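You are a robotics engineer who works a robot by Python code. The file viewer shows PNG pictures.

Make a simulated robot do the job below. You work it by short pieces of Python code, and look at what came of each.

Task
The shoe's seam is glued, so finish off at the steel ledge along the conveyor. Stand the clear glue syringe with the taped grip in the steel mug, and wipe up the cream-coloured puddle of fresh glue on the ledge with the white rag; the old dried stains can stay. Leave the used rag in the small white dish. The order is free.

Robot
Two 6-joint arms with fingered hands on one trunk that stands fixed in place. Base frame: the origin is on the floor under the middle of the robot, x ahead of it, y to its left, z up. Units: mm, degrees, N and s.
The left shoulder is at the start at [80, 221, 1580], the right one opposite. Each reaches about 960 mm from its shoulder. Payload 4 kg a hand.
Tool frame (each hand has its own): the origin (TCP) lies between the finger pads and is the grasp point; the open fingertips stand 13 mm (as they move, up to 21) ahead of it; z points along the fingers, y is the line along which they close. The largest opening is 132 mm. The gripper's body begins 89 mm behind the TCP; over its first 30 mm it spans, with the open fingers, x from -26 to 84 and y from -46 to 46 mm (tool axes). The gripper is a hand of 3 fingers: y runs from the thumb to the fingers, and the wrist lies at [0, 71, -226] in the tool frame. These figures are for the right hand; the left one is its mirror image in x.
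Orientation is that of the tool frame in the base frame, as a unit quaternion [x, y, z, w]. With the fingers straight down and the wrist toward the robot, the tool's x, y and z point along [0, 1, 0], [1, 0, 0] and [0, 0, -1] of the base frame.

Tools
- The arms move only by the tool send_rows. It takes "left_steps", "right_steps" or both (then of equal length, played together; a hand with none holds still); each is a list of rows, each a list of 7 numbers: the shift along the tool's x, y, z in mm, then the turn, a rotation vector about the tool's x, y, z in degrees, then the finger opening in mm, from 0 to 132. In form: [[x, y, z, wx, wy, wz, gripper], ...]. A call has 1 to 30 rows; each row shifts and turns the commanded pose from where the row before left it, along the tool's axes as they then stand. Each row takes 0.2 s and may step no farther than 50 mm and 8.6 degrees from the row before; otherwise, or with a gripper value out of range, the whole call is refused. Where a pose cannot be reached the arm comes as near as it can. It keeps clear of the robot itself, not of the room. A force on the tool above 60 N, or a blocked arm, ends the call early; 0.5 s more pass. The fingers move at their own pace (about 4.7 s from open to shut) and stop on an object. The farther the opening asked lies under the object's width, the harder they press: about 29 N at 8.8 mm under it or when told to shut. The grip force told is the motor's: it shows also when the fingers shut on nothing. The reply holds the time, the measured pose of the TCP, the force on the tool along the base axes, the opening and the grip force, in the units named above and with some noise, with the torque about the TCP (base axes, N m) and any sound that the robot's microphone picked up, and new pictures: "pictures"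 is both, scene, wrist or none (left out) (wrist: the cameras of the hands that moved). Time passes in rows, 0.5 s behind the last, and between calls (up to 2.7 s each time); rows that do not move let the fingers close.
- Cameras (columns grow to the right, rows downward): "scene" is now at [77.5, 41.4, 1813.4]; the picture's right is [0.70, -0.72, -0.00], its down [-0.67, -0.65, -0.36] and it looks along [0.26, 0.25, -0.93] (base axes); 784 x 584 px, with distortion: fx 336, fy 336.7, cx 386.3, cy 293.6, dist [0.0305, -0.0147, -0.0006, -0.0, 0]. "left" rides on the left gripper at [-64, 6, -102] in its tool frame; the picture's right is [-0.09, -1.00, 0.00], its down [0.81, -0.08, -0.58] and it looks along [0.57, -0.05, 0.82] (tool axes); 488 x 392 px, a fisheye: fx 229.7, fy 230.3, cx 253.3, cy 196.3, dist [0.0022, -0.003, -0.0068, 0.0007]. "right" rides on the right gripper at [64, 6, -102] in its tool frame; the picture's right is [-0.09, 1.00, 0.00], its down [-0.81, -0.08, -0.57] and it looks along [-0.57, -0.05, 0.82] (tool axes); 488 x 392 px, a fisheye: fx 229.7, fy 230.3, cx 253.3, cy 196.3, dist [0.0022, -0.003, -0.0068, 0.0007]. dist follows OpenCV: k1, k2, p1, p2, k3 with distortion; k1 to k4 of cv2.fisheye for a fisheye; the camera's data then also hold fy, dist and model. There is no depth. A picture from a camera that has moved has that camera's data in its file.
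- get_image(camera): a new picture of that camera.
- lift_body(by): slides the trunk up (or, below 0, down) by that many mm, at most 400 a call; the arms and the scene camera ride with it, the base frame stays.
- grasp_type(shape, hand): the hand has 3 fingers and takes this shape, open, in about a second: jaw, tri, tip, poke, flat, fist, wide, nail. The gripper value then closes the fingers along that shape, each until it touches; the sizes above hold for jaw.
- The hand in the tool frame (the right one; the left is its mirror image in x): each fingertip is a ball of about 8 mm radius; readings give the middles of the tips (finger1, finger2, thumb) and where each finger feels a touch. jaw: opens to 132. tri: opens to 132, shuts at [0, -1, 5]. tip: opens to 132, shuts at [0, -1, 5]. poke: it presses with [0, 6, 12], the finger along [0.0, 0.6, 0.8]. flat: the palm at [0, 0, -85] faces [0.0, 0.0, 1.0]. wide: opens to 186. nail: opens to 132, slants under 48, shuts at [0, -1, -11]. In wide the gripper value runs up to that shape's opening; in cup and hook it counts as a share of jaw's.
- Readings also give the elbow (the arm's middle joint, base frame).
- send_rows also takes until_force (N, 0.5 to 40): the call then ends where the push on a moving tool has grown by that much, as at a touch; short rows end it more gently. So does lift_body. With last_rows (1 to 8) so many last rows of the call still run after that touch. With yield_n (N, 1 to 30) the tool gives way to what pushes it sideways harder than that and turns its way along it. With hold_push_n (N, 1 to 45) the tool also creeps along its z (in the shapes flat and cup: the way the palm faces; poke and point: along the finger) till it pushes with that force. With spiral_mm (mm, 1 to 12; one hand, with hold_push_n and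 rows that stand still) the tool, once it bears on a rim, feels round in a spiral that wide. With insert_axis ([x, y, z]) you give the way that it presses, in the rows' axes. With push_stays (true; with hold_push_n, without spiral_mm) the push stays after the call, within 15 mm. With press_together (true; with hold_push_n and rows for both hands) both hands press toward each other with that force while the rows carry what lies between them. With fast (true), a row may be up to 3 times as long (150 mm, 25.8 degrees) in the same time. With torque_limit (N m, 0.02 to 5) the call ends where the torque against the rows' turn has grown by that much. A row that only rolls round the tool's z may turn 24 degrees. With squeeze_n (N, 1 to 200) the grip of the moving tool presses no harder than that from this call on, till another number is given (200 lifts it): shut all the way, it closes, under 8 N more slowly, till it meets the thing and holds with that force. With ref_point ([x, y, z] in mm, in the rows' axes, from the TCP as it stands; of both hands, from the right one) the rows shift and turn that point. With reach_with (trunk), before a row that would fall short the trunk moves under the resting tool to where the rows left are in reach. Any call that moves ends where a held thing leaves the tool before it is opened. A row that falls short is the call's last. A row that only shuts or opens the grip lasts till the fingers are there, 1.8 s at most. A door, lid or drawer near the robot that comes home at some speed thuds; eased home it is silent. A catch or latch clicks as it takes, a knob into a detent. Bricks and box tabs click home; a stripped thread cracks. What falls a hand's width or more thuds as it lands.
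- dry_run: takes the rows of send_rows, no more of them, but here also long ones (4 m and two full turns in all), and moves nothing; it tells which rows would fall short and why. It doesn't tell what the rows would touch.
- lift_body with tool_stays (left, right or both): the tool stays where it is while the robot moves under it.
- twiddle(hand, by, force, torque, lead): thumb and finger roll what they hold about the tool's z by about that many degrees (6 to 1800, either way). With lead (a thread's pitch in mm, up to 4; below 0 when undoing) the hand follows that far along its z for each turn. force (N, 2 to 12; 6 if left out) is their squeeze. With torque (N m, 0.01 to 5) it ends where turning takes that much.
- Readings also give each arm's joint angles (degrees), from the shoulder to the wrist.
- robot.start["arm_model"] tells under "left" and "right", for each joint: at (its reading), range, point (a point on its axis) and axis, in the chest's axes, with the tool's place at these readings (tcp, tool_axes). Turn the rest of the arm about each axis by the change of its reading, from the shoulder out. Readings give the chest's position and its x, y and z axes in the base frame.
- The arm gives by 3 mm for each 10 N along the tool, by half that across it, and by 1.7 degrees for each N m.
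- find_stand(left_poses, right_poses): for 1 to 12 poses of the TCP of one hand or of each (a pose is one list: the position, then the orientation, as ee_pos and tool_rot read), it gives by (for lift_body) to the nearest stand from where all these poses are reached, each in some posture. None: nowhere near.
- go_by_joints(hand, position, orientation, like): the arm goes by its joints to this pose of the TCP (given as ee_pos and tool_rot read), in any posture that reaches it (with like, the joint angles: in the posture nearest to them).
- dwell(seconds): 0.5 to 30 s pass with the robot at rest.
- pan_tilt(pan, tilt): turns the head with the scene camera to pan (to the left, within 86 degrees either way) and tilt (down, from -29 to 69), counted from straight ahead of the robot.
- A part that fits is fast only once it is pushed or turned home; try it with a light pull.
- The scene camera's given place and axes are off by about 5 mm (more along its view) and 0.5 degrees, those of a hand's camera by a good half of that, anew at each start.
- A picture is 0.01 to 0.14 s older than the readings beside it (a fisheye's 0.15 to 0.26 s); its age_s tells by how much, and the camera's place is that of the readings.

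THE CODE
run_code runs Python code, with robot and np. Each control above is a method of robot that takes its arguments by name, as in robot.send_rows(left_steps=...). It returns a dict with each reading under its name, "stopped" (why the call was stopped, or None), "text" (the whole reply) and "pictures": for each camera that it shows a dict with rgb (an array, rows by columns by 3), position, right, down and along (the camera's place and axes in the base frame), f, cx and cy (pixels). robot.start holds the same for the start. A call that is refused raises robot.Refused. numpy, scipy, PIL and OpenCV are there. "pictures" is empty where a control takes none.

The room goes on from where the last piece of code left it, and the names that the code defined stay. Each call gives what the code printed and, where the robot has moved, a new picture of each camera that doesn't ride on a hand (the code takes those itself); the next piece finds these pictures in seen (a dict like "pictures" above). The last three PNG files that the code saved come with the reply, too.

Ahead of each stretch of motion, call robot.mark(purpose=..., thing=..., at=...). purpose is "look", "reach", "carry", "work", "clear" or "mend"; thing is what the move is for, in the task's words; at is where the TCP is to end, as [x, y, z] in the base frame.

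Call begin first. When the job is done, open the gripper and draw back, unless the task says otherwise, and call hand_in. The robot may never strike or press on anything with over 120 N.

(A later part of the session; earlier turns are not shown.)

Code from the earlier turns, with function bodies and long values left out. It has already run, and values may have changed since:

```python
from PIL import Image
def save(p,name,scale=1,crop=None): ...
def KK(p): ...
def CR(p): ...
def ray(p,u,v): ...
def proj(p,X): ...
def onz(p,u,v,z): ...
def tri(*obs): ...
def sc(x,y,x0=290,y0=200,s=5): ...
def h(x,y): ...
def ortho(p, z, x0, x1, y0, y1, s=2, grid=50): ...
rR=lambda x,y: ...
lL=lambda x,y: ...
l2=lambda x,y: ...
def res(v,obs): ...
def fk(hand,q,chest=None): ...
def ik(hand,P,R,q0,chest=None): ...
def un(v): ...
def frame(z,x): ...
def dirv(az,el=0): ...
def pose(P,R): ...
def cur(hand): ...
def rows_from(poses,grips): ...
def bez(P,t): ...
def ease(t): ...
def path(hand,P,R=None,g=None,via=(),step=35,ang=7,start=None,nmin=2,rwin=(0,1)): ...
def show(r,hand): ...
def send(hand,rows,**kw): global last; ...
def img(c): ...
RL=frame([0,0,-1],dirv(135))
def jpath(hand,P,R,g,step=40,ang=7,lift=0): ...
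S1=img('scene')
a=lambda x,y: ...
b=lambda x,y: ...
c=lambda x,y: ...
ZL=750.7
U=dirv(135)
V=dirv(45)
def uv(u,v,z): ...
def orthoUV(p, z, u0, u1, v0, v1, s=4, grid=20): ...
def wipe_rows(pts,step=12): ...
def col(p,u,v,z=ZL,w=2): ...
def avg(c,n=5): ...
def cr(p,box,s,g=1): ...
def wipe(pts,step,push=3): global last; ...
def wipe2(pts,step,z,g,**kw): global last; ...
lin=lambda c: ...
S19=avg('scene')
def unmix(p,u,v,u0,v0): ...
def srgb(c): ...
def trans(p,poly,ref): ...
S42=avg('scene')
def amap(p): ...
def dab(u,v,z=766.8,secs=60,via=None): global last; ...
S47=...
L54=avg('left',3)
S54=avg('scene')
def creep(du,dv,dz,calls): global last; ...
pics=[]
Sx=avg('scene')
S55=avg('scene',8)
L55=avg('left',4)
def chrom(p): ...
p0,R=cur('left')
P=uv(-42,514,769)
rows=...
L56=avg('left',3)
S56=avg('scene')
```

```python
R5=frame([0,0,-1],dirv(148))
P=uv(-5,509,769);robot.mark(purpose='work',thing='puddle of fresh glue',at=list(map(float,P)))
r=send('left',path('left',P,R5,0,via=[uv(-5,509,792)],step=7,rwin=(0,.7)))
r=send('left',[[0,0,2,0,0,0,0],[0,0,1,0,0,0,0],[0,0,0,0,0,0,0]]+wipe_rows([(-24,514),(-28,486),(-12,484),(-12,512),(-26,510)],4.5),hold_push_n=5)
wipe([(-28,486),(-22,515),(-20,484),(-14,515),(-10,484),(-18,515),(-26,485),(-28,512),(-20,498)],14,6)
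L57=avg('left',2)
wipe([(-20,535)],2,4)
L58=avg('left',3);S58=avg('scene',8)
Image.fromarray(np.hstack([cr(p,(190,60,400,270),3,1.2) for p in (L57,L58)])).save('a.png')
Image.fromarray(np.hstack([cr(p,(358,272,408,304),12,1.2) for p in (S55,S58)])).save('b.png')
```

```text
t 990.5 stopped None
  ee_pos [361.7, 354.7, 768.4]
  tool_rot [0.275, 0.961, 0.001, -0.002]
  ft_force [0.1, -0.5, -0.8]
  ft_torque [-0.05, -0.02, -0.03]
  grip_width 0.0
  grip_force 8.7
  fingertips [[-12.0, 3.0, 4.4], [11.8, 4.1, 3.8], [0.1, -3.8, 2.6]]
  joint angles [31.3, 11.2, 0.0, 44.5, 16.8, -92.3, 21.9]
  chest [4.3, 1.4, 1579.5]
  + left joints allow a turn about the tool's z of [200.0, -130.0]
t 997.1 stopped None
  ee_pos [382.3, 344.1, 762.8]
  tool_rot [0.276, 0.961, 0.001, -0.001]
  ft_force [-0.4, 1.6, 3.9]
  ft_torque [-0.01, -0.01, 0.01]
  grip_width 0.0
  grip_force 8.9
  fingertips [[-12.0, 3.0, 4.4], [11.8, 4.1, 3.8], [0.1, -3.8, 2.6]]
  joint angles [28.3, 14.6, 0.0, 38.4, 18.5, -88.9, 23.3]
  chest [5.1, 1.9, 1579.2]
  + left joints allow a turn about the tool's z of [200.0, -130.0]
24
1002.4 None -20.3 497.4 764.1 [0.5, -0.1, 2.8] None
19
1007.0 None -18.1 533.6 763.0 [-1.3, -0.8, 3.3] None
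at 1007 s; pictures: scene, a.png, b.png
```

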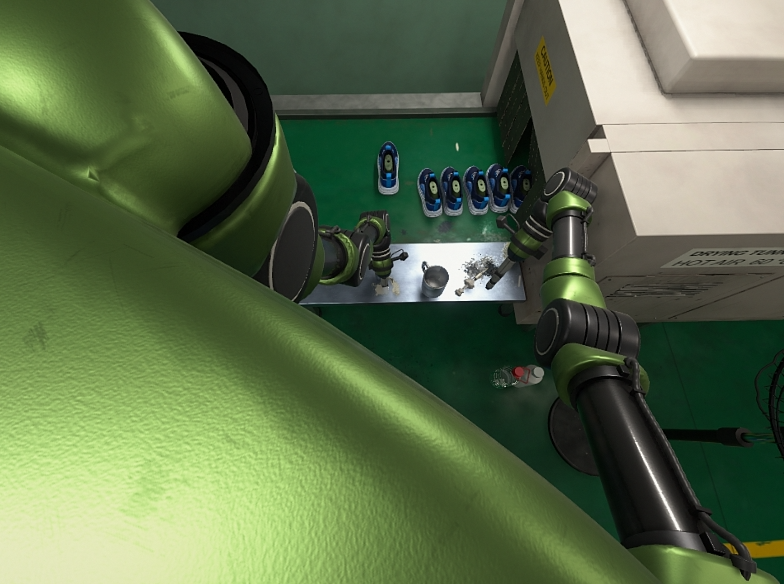

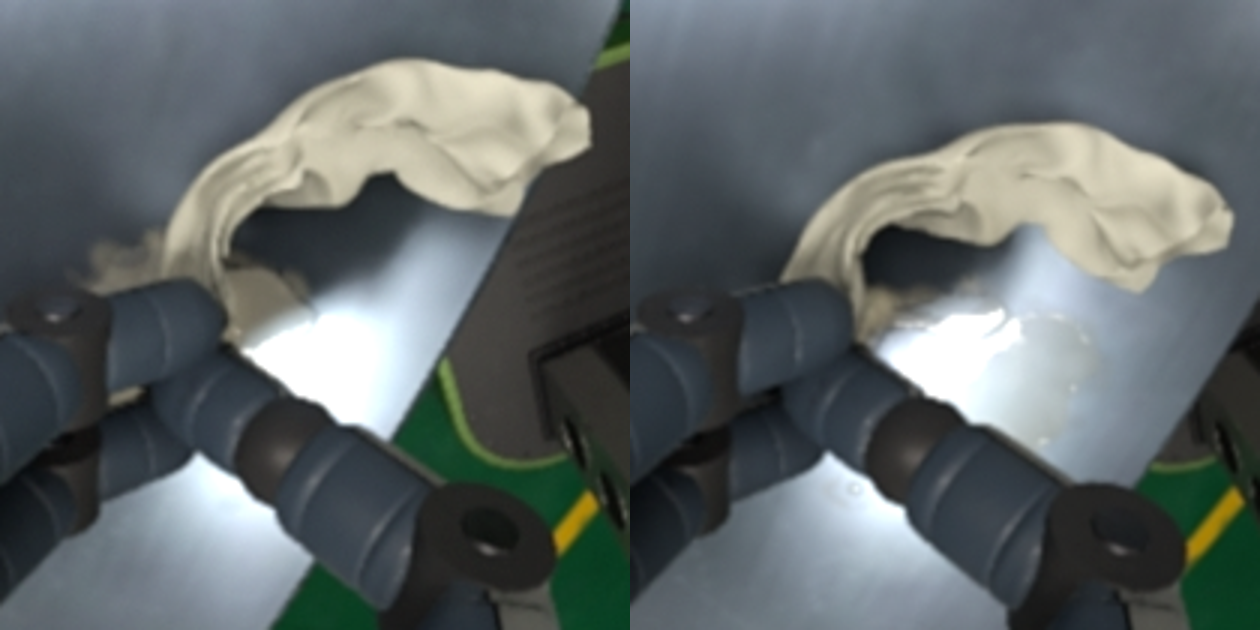

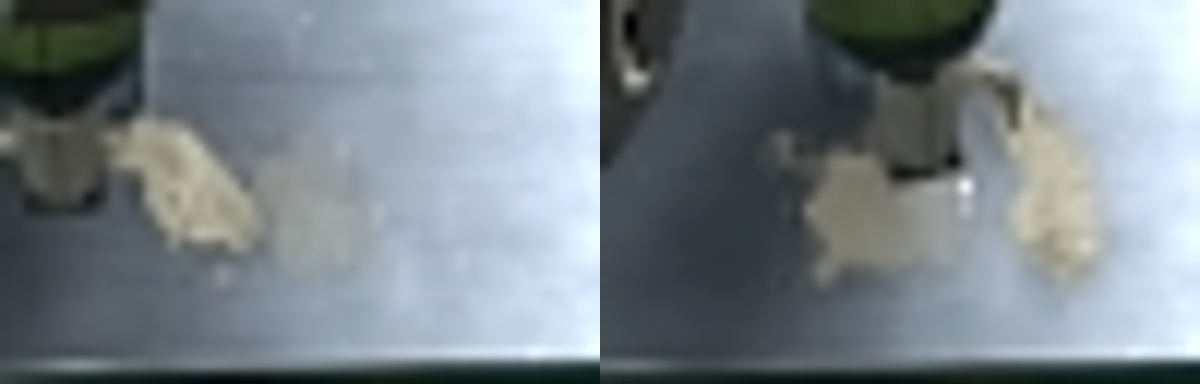

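```python
wipe([(5,533),(30,522)],6,2)
R6=frame([0,0,-1],dirv(70))
P=uv(-22,492,790);robot.mark(purpose='reach',thing='white rag',at=list(map(float,P)))
p0,R=cur('left')
rows=path('left',P,R6,36,via=[p0+[0,0,35],uv(-10,495,795)],step=14,ang=8.3,rwin=(.12,1))
rows[0][6]=0;rows[1][6]=0;rows[2][6]=0;rows[3][6]=0
print(len(rows),robot.dry_run(left_steps=rows)['text'])
r=send('left',rows)
L59=avg('left',3);save(L59,'l.png',2.5)
Image.fromarray(orthoUV(L59,756,-80,70,440,560,5)).save('a.png')
```

```text
9
1009.3 None 28.1 522.0 763.7 [0.5, -0.1, 3.0] None
14 every row is in reach
left fingertips at the last pose, as now bent (base frame): [[360.0, 321.0, 785.0], [370.0, 343.0, 785.0], [360.0, 334.0, 787.0]]
t 1012.5 stopped None
  ee_pos [362.6, 332.6, 789.0]
  tool_rot [0.819, 0.573, -0.002, 0.0]
  ft_force [0.5, 0.4, -0.1]
  ft_torque [-0.02, -0.01, -0.02]
  grip_width 34.8
  grip_force 0.2
  fingertips [[-12.0, 25.5, 4.9], [12.0, 25.8, 5.8], [-0.5, -27.3, 3.4]]
  joint angles [14.2, 5.6, 0.0, 56.4, -21.3, -96.4, -30.0]
  chest [5.4, 1.6, 1579.2]
  + left joints allow a turn about the tool's z of [120.0, -210.0]
at 1012 s; pictures: scene, l.png, a.png
```

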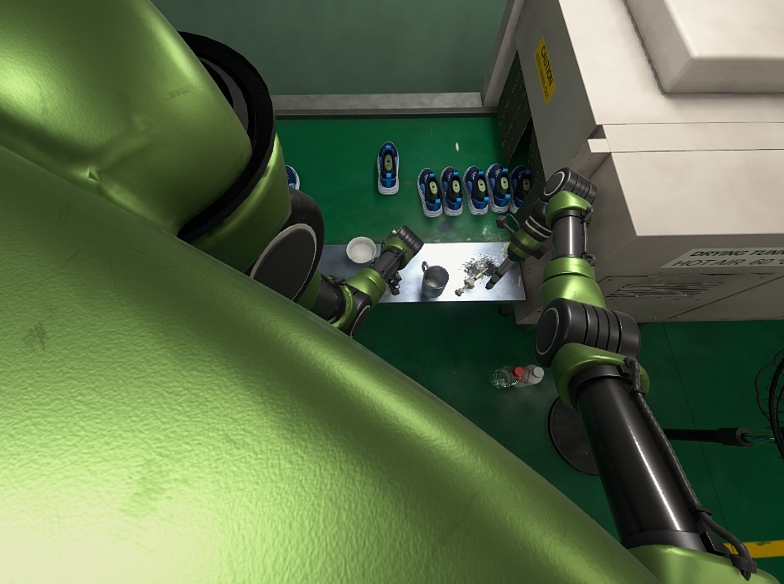

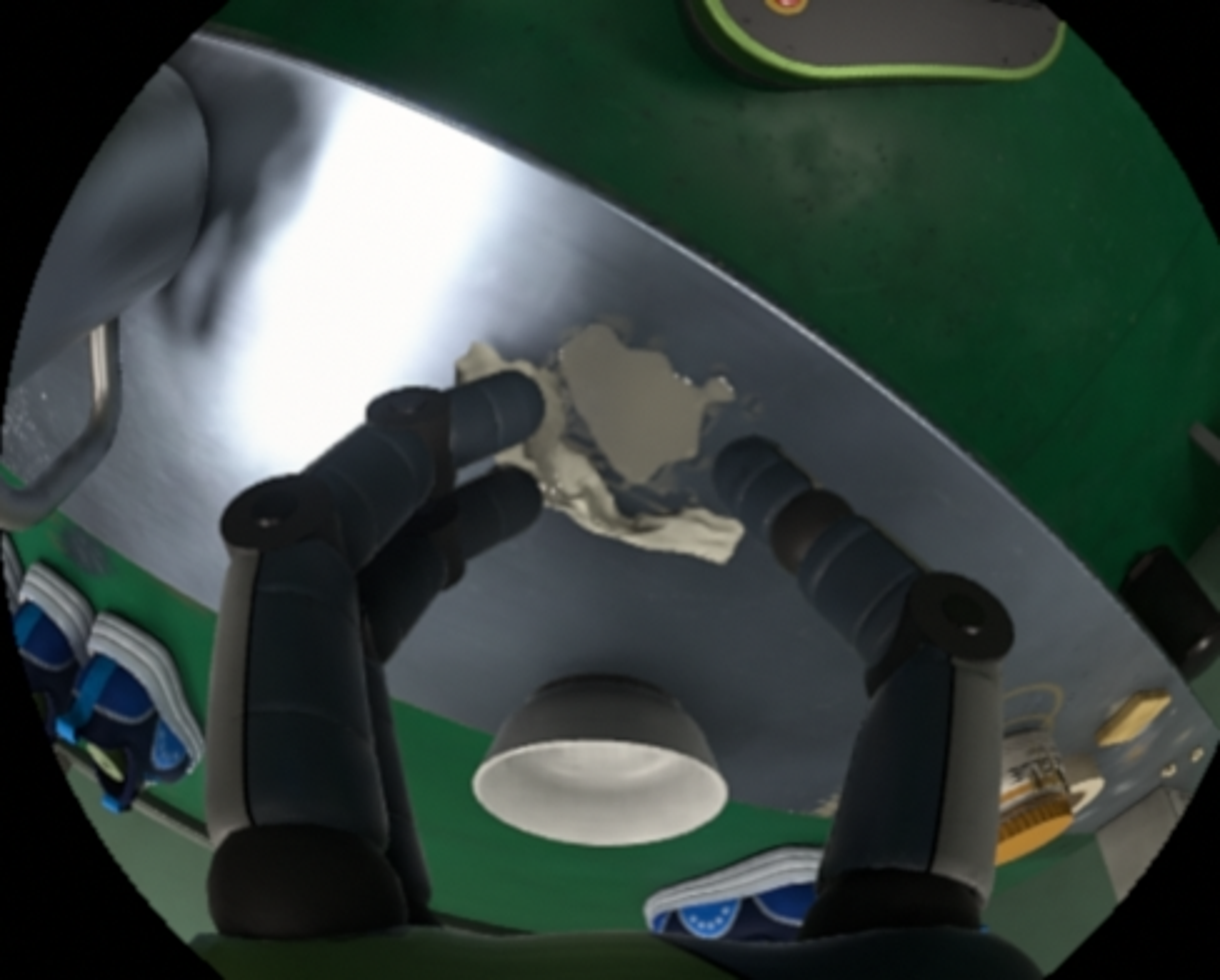

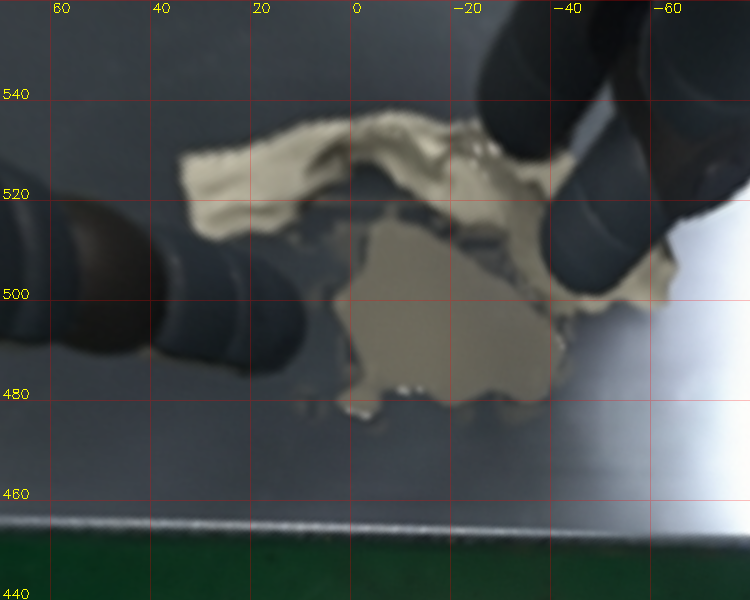

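```python
R7=frame([0,0,-1],dirv(106))
P=uv(-40,515,778);robot.mark(purpose='reach',thing='white rag',at=list(map(float,uv(-40,515,766))))
r=send('left',path('left',P,R7,38,step=8,ang=8.3))
L60=avg('left',3);save(L60,'l.png',2.5)
Image.fromarray(orthoUV(L60,755,-80,70,440,560,5)).save('a.png')
p,_=cur('left');print(p@U,p@V)
```

```text
t 1014.3 stopped None
  ee_pos [392.5, 336.0, 778.3]
  tool_rot [0.604, 0.797, 0.0, 0.001]
  ft_force [-0.3, -0.3, 0.1]
  ft_torque [-0.01, -0.02, 0.02]
  grip_width 36.6
  grip_force 0.1
  fingertips [[-12.5, 26.9, 5.4], [12.3, 27.3, 5.8], [0.9, -28.0, 4.1]]
  joint angles [19.6, 15.7, 0.0, 40.1, -2.4, -95.6, -3.2]
  chest [4.4, 1.4, 1579.3]
  + left joints allow a turn about the tool's z of [160.0, -170.0]
-39.95153313703989 515.1272900943999
at 1014 s; pictures: scene, l.png, a.png
```

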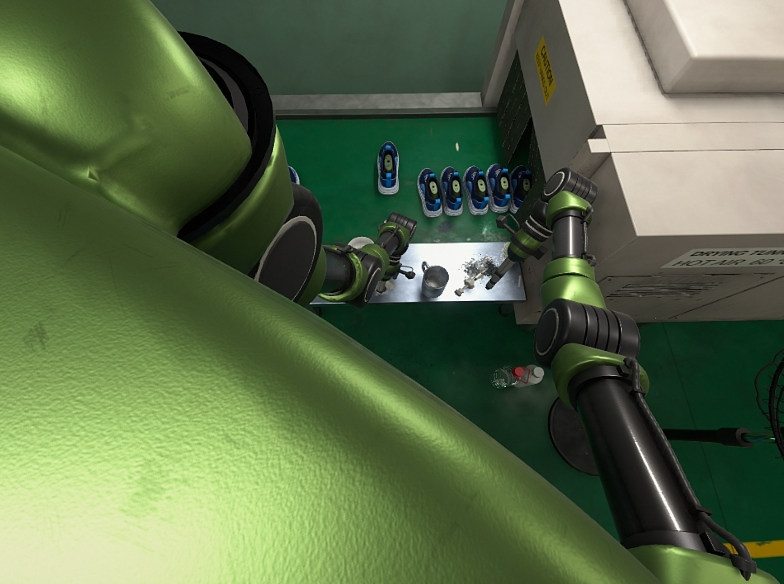

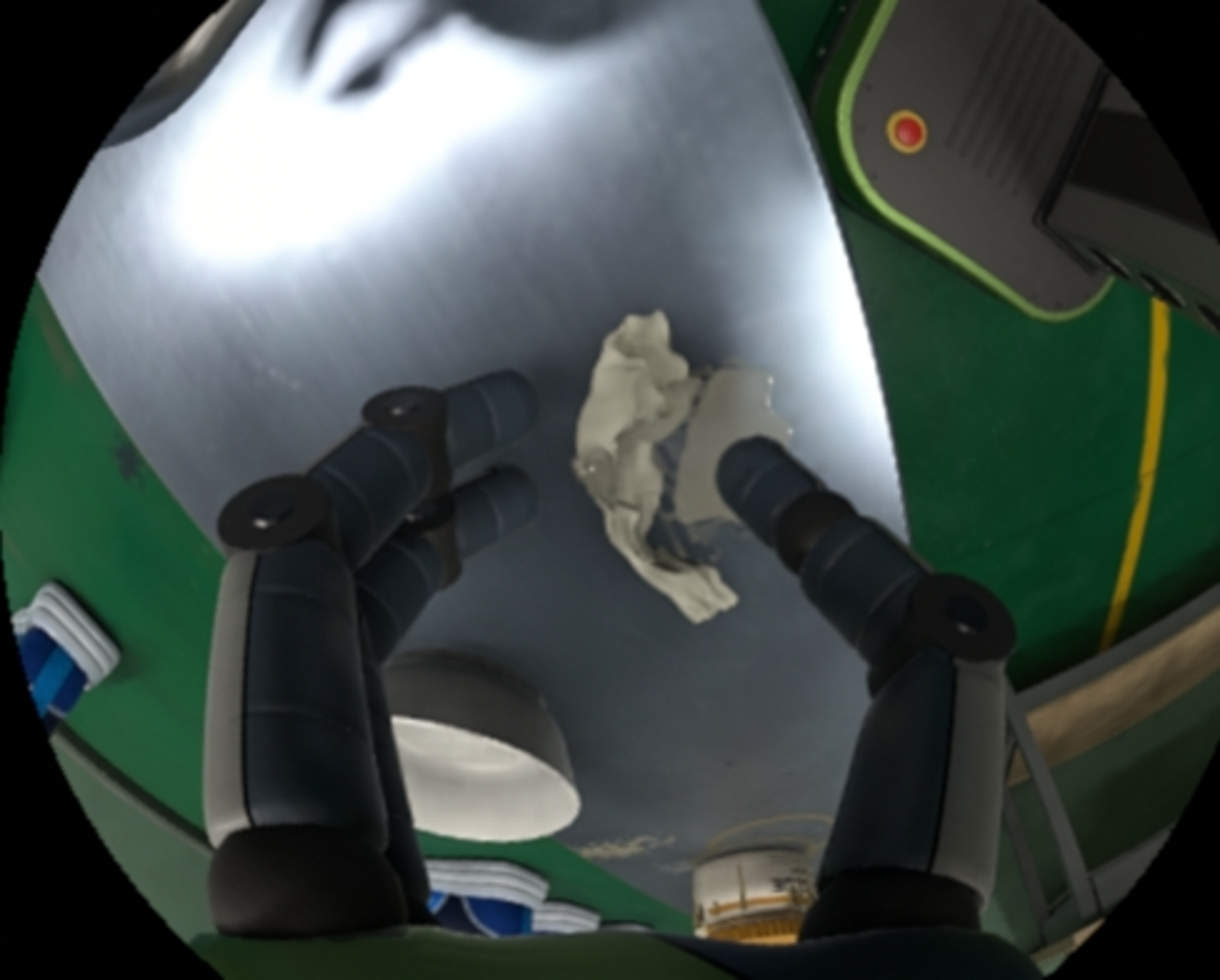

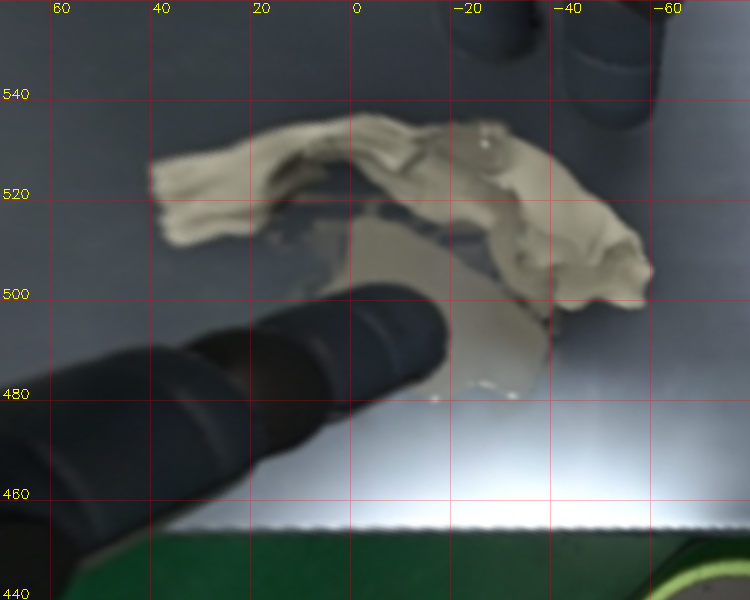

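```python
P=uv(-33,519,766.3)
r=send('left',path('left',P,R7,30,step=7)+[[0,0,0,0,0,0,4]]*3,squeeze_n=8)
if r['left_grip_width']>7: last=robot.dwell(seconds=1.5);show(last,'left')
L61=avg('left',3);save(L61,'l.png',2.5)
```

```text
t 1016.9 stopped None
  ee_pos [389.7, 344.5, 765.9]
  tool_rot [0.6, 0.8, -0.001, 0.0]
  ft_force [-0.2, -0.1, 0.3]
  ft_torque [0.0, 0.01, -0.02]
  grip_width 2.0
  grip_force 0.1
  fingertips [[-11.5, 9.8, 5.7], [12.1, 11.0, 6.2], [0.3, -10.9, 4.7]]
  joint angles [21.0, 19.0, 0.0, 32.0, -2.9, -90.9, -3.8]
  chest [4.5, 1.5, 1579.3]
  + left_mean force [0.09, 0.02, 0.11]
  + right_mean force [0.48, -0.18, -0.15]
  + left joints allow a turn about the tool's z of [160.0, -170.0]
at 1017 s; pictures: scene, l.png
```

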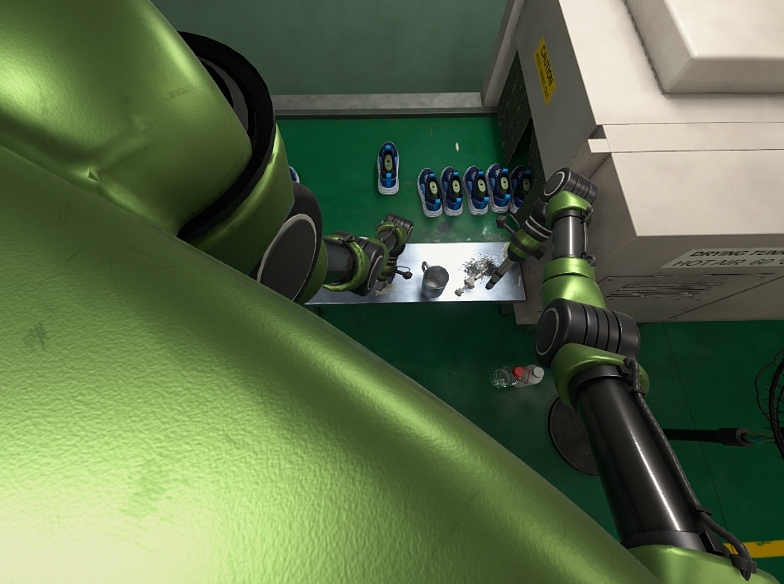

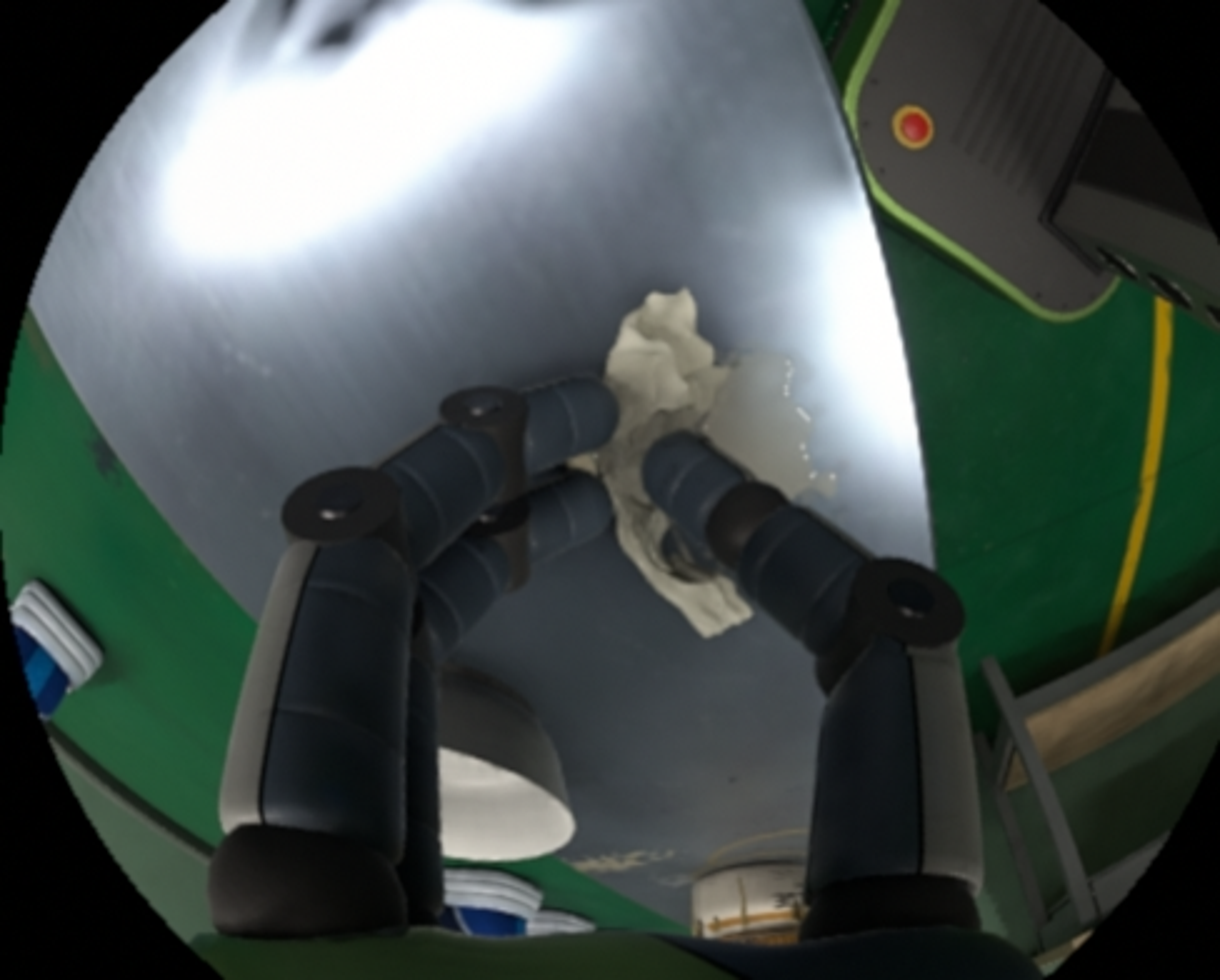

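```python
r=send('left',[[0,0,0.7,0,0,0,0]]+[[0,0,0,0,0,0,0]]*4,squeeze_n=1)
P=uv(-20,535,830);robot.mark(purpose='carry',thing='white rag',at=list(map(float,uv(45,630,825))))
p0,R=cur('left')
R8=frame(dirv(45,-86),dirv(115))
r=send('left',path('left',P,R8,0,via=[p0+[0,0,45]],step=14,rwin=(.3,1)))
L62=avg('left',3);save(L62,'l.png',2.5)
```

```text
t 1018.5 stopped None
  ee_pos [390.0, 343.5, 766.0]
  tool_rot [0.6, 0.8, -0.001, 0.0]
  ft_force [-0.4, -0.2, 0.7]
  ft_torque [0.02, 0.03, 0.01]
  grip_width 0.0
  grip_force 0.7
  fingertips [[-11.5, 3.6, 5.5], [12.4, 4.7, 5.6], [0.5, -6.0, 5.2]]
  joint angles [20.9, 19.5, 0.0, 31.3, -2.9, -90.6, -3.7]
  chest [4.3, 1.4, 1579.3]
  + left_mean force [-0.17, 0.41, 1.19]
  + right_mean force [-0.05, -0.06, -0.08]
  + left joints allow a turn about the tool's z of [160.0, -170.0]
t 1020.5 stopped None
  ee_pos [393.9, 363.9, 829.5]
  tool_rot [0.538, 0.842, 0.035, 0.007]
  ft_force [-1.0, -0.4, 0.8]
  ft_torque [-0.01, 0.03, 0.0]
  grip_width 0.0
  grip_force 0.7
  fingertips [[-12.4, 4.8, 5.7], [12.4, 5.4, 6.5], [-0.4, -5.4, 5.6]]
  joint angles [23.8, 7.8, 0.0, 62.3, -0.5, -106.1, 1.8]
  chest [4.2, 1.5, 1579.3]
  + left joints allow a turn about the tool's z of [170.0, -170.0]
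at 1020 s; pictures: scene, l.png
```

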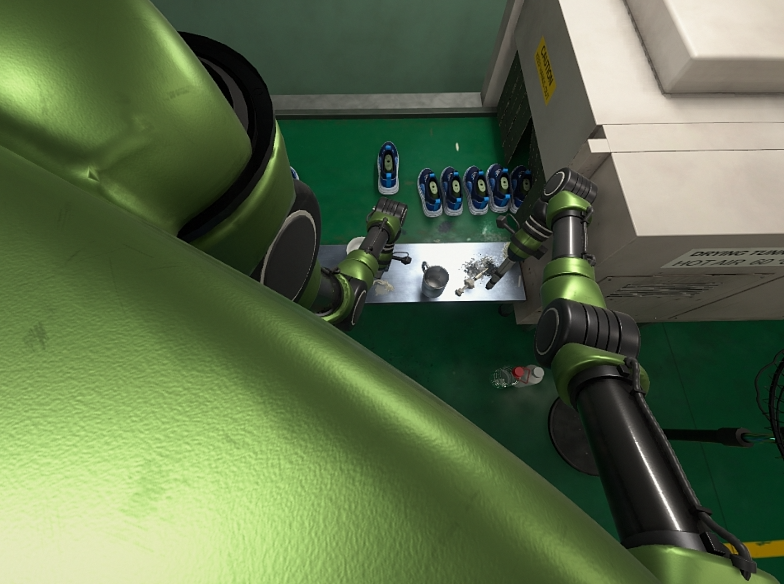

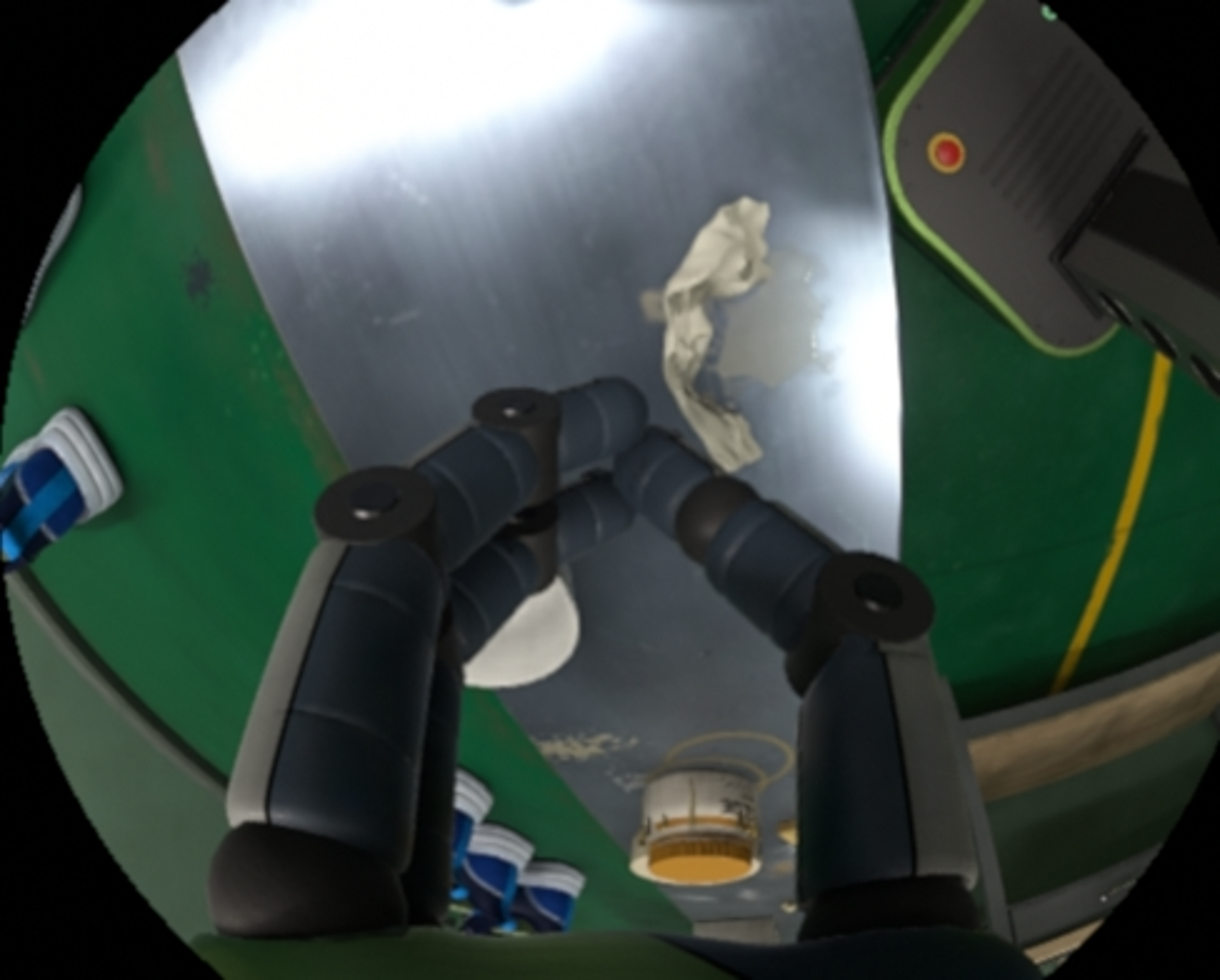

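```python
Image.fromarray(np.hstack([orthoUV(L62,z,-75,55,460,560,5.5) for z in (752,760)])).save('a.png')
S62=avg('scene',8)
Image.fromarray(np.hstack([cr(p,(358,272,408,304),12,1.2) for p in (S55,S62)])).save('b.png')
```

```text
at 1023 s; pictures: a.png, b.png
```

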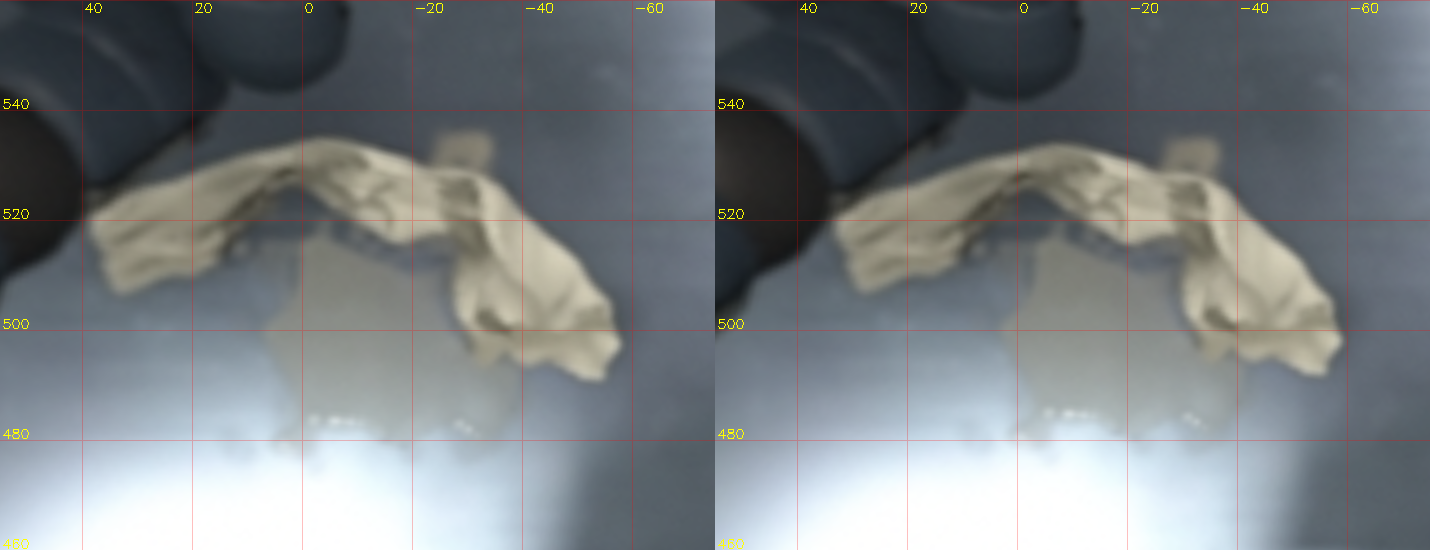

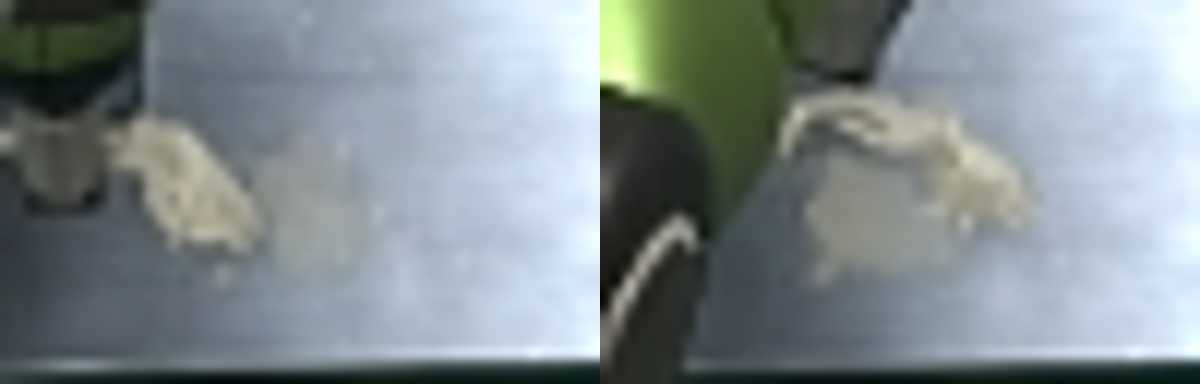

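```python
R9=frame([0,0,-1],dirv(95))
P=uv(-38,511,769);robot.mark(purpose='work',thing='puddle of fresh glue',at=list(map(float,P)))
r=send('left',path('left',P,R9,0,via=[uv(-38,511,805)],step=15,rwin=(0,.7)),squeeze_n=25)
r=send('left',[[0,0,2,0,0,0,0],[0,0,2,0,0,0,0],[0,0,0,0,0,0,0],[0,0,0,0,0,0,0]]+wipe_rows([(-36,498)],5),hold_push_n=20)
pts=[]
for k in range(9):
    vv=[492,500,508][k%3];pts+=[(4,vv),(-38,vv+2)]
wipe(pts,22,22)
L63=avg('left',2)
wipe([(34,500)],8,22)
L64=avg('left',3);save(L64,'l.png',2.5);S64=avg('scene',8)
Image.fromarray(np.hstack([orthoUV(p,ZL,-70,60,450,550,5.5,0) for p in (L62,L64)])).save('a.png')
Image.fromarray(np.hstack([cr(p,(358,272,408,304),12,1.2) for p in (S62,S64)])).save('b.png')
```

```text
t 1024.4 stopped None
  ee_pos [388.0, 334.2, 768.8]
  tool_rot [0.675, 0.738, 0.001, 0.0]
  ft_force [0.1, -0.3, 0.3]
  ft_torque [-0.01, 0.05, 0.01]
  grip_width 0.0
  grip_force 25.4
  fingertips [[-11.9, 1.8, 5.3], [12.2, 1.7, 4.5], [-0.1, -1.9, 2.8]]
  joint angles [17.6, 15.8, 0.0, 38.0, -8.0, -92.7, -10.0]
  chest [4.3, 1.5, 1579.3]
  + left joints allow a turn about the tool's z of [150.0, -180.0]
t 1026.3 stopped None
  ee_pos [381.2, 328.1, 763.0]
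  tool_rot [0.675, 0.738, 0.004, 0.002]
  ft_force [4.2, 3.8, 15.6]
  ft_torque [-0.02, 0.01, -0.01]
  grip_width 0.0
  grip_force 25.4
  fingertips [[-11.9, -1.0, 3.0], [12.1, -0.8, 2.9], [0.3, 1.0, 2.2]]
  joint angles [17.0, 15.4, 0.0, 37.1, -7.7, -91.1, -9.3]
  chest [4.3, 0.5, 1578.3]
  + left joints allow a turn about the tool's z of [150.0, -180.0]
38
1031.2 None 3.2 497.0 761.5 [3.6, -4.7, 19.9] None
1035.7 None -33.8 505.2 761.0 [-6.0, 4.5, 25.7] None
9
1038.1 None 28.4 501.8 761.9 [6.3, -5.3, 22.4] None
at 1038 s; pictures: scene, l.png, a.png, b.png
```

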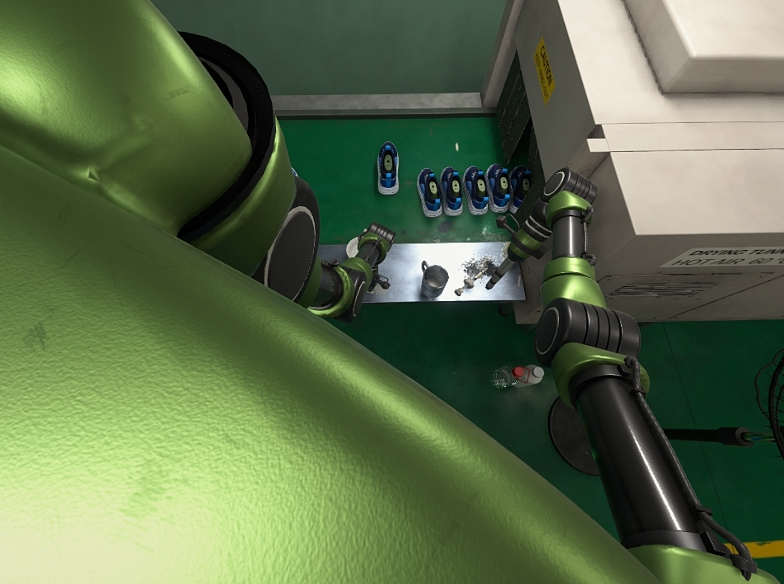

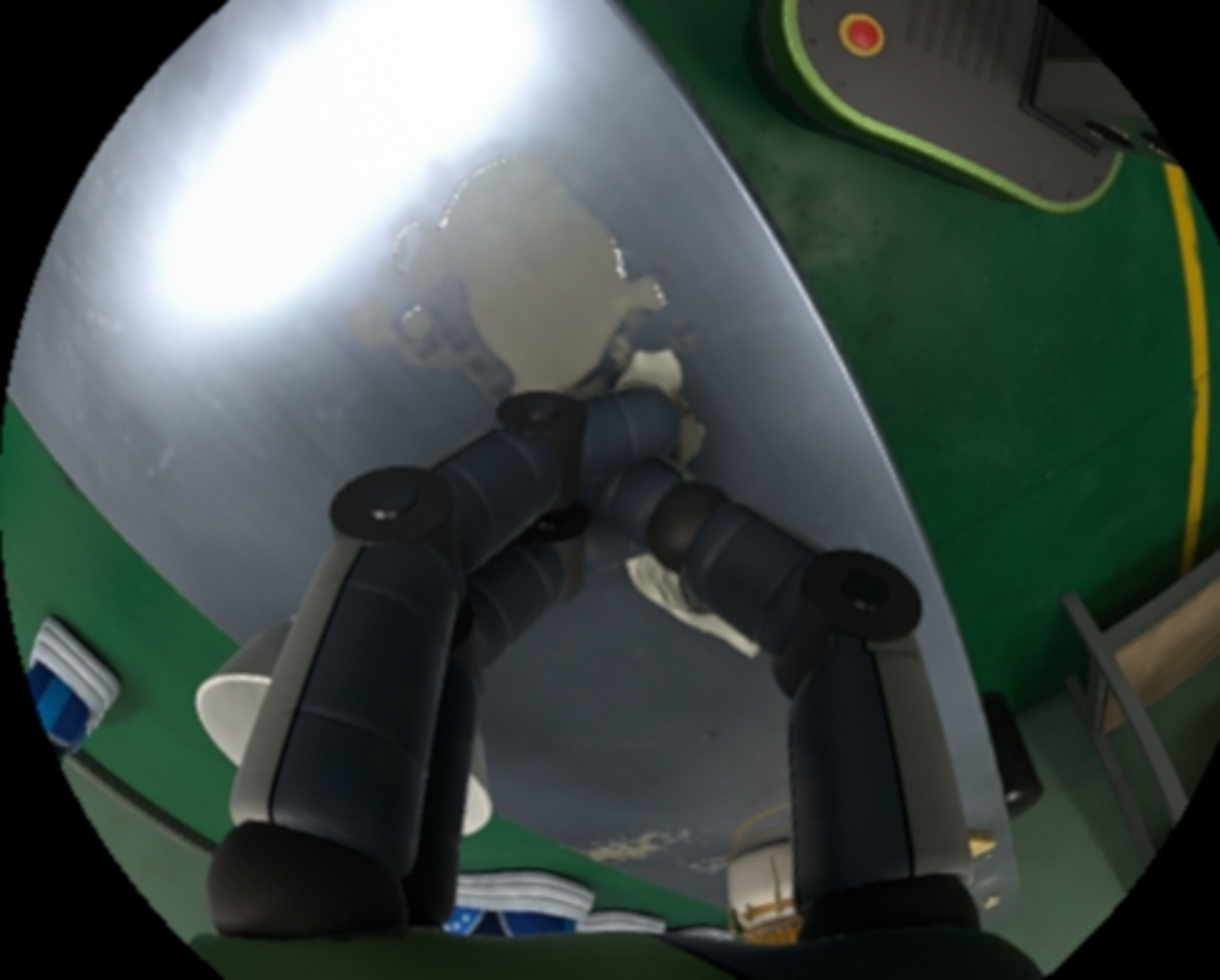

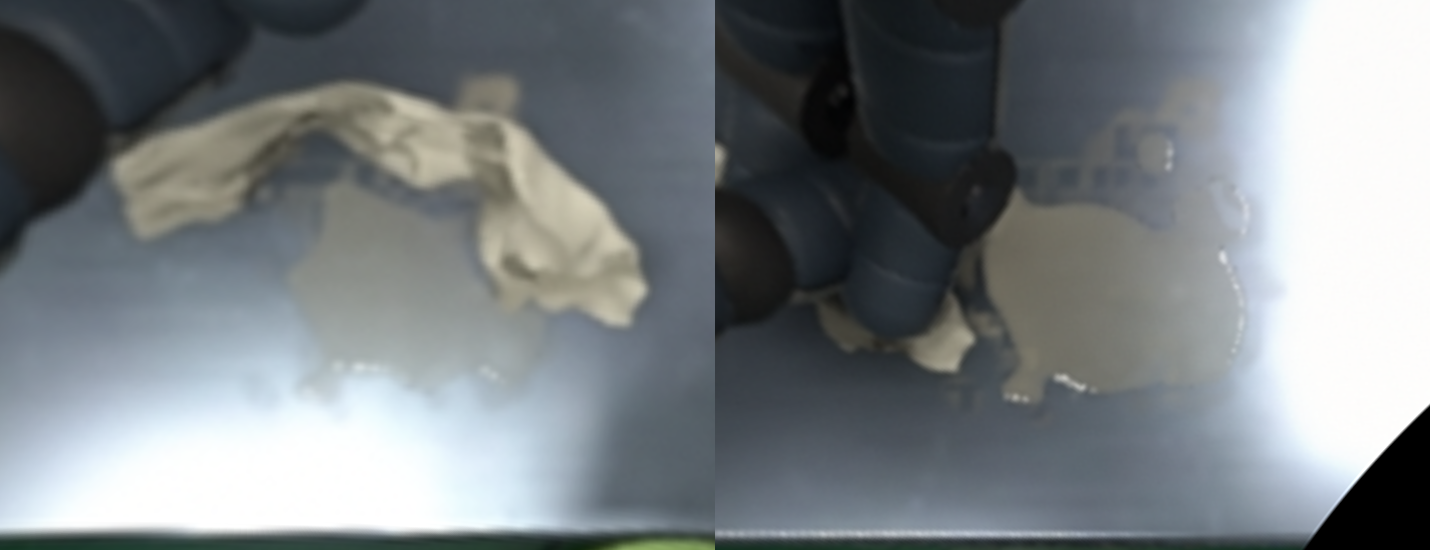

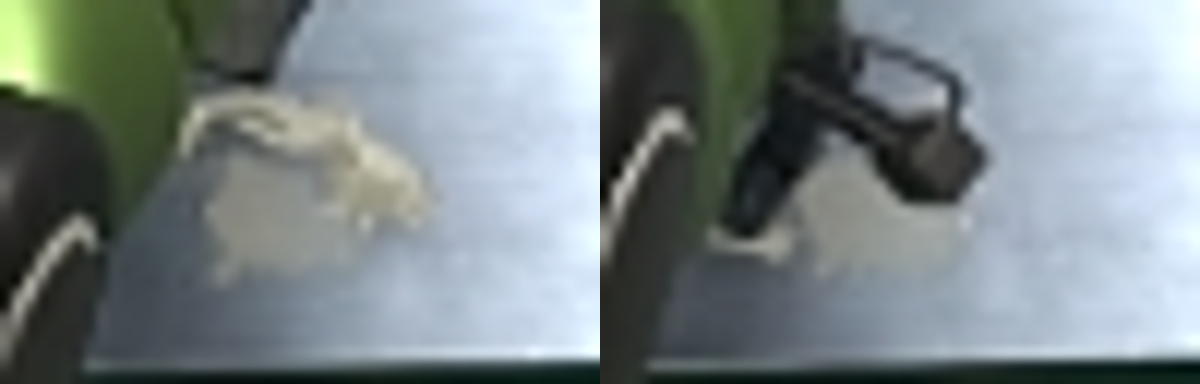

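```python
for n,p in (('S1',S1),('S19',S19),('S47',S47),('S54',S54),('S55',S55),('S62',S62),('S64',S64)):
    ch=chrom(p);bg=np.median(ch[22:24,14:30]);d=ch-bg
    print(n,np.round(d[15:18].mean(0)[8:30]*100).astype(int).tolist())
for n,p in (('54',L54),('55',L55),('59',L59),('62',L62),('64',L64)): print(n,unmix(p,-20,492,-20,470),unmix(p,-10,497,-10,470))
```

```text
S1 [11, 15, 15, 16, 16, 16, 16, 16, 16, 15, 13, 12, 10, 8, 4, 2, 1, 0, 0, 0, 0, 1]
S19 [1, 1, 1, 2, 5, 7, 8, 8, 8, 8, 8, 8, 8, 8, 7, 6, 3, 1, 1, 0, 1, 1]
S47 [0, 0, 0, 0, 0, 0, 1, 1, 1, 1, 2, 4, 6, 7, 7, 6, 5, 3, 2, 2, 1, 1]
S54 [0, 0, 0, 0, 0, 0, 1, 1, 0, 1, 1, 3, 6, 7, 7, 7, 6, 4, 2, 1, 1, 1]
S55 [1, 2, 4, 4, 6, 6, 6, 7, 5, 3, 3, 5, 5, 5, 5, 5, 5, 4, 4, 2, 1, 1]
S62 [0, 0, 0, 0, 1, 2, 4, 6, 6, 6, 6, 6, 6, 6, 5, 5, 5, 4, 3, 2, 1, 1]
S64 [3, 5, 7, 5, 3, 3, 5, 6, 6, 6, 6, 6, 6, 6, 6, 6, 5, 4, 3, 2, 1, 1]
54 [0.094, 0.047] [0.015, 0.063]
55 [0.083, 0.058] [0.023, 0.04]
59 [0.119, 0.022] [0.132, 0.022]
62 [0.081, 0.22] [0.046, 0.237]
64 [0.126, 0.11] [0.128, 0.056]
at 1038 s; pictures: none, as the robot has not moved
```

```python
robot.mark(purpose='work',thing='puddle of fresh glue',at=list(map(float,uv(-28,499,765))))
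r=send('left',[[0,0,-3,0,0,0,0],[0,0,-2,0,0,0,0],[0,0,0,0,0,0,0]]+wipe_rows([(-28,499)],6),hold_push_n=3)
R10=frame([0,0,-1],dirv(125))
P=uv(0,520,786);robot.mark(purpose='reach',thing='white rag',at=list(map(float,P)))
p0,R=cur('left')
rows=path('left',P,R10,30,via=[p0+[0,0,32]],step=12,ang=8.3,rwin=(.2,1))
rows[0][6]=0
r=send('left',rows+[[0,0,0,0,0,0,30]])
L65=avg('left',3);save(L65,'l.png',2.5)
Image.fromarray(np.hstack([orthoUV(L65,z,-65,65,455,555,5.5) for z in (752,760)])).save('a.png')
```

```text
t 1041.2 stopped None
  ee_pos [366.9, 333.9, 762.0]
  tool_rot [0.675, 0.738, 0.001, 0.0]
  ft_force [-0.8, 0.3, 4.3]
  ft_torque [0.02, 0.01, -0.06]
  grip_width 0.0
  grip_force 24.8
  fingertips [[-11.0, -1.9, 2.7], [12.1, -2.7, 2.1], [-0.5, 2.5, 0.8]]
  joint angles [18.4, 13.0, 0.0, 40.6, -8.6, -92.5, -10.6]
  chest [4.9, 2.8, 1578.9]
  + left joints allow a turn about the tool's z of [150.0, -180.0]
t 1042.8 stopped None
  ee_pos [367.8, 366.2, 786.1]
  tool_rot [0.46, 0.888, -0.002, -0.001]
  ft_force [-0.5, 0.1, 0.6]
  ft_torque [-0.02, 0.0, -0.01]
  grip_width 28.4
  grip_force 0.1
  fingertips [[-12.6, 22.8, 5.7], [12.6, 22.8, 4.9], [0.0, -24.4, 4.0]]
  joint angles [28.4, 12.5, 0.0, 46.5, 4.4, -98.7, 5.8]
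  chest [4.2, 2.9, 1579.9]
  + left joints allow a turn about the tool's z of [170.0, -160.0]
at 1043 s; pictures: scene, l.png, a.png
```

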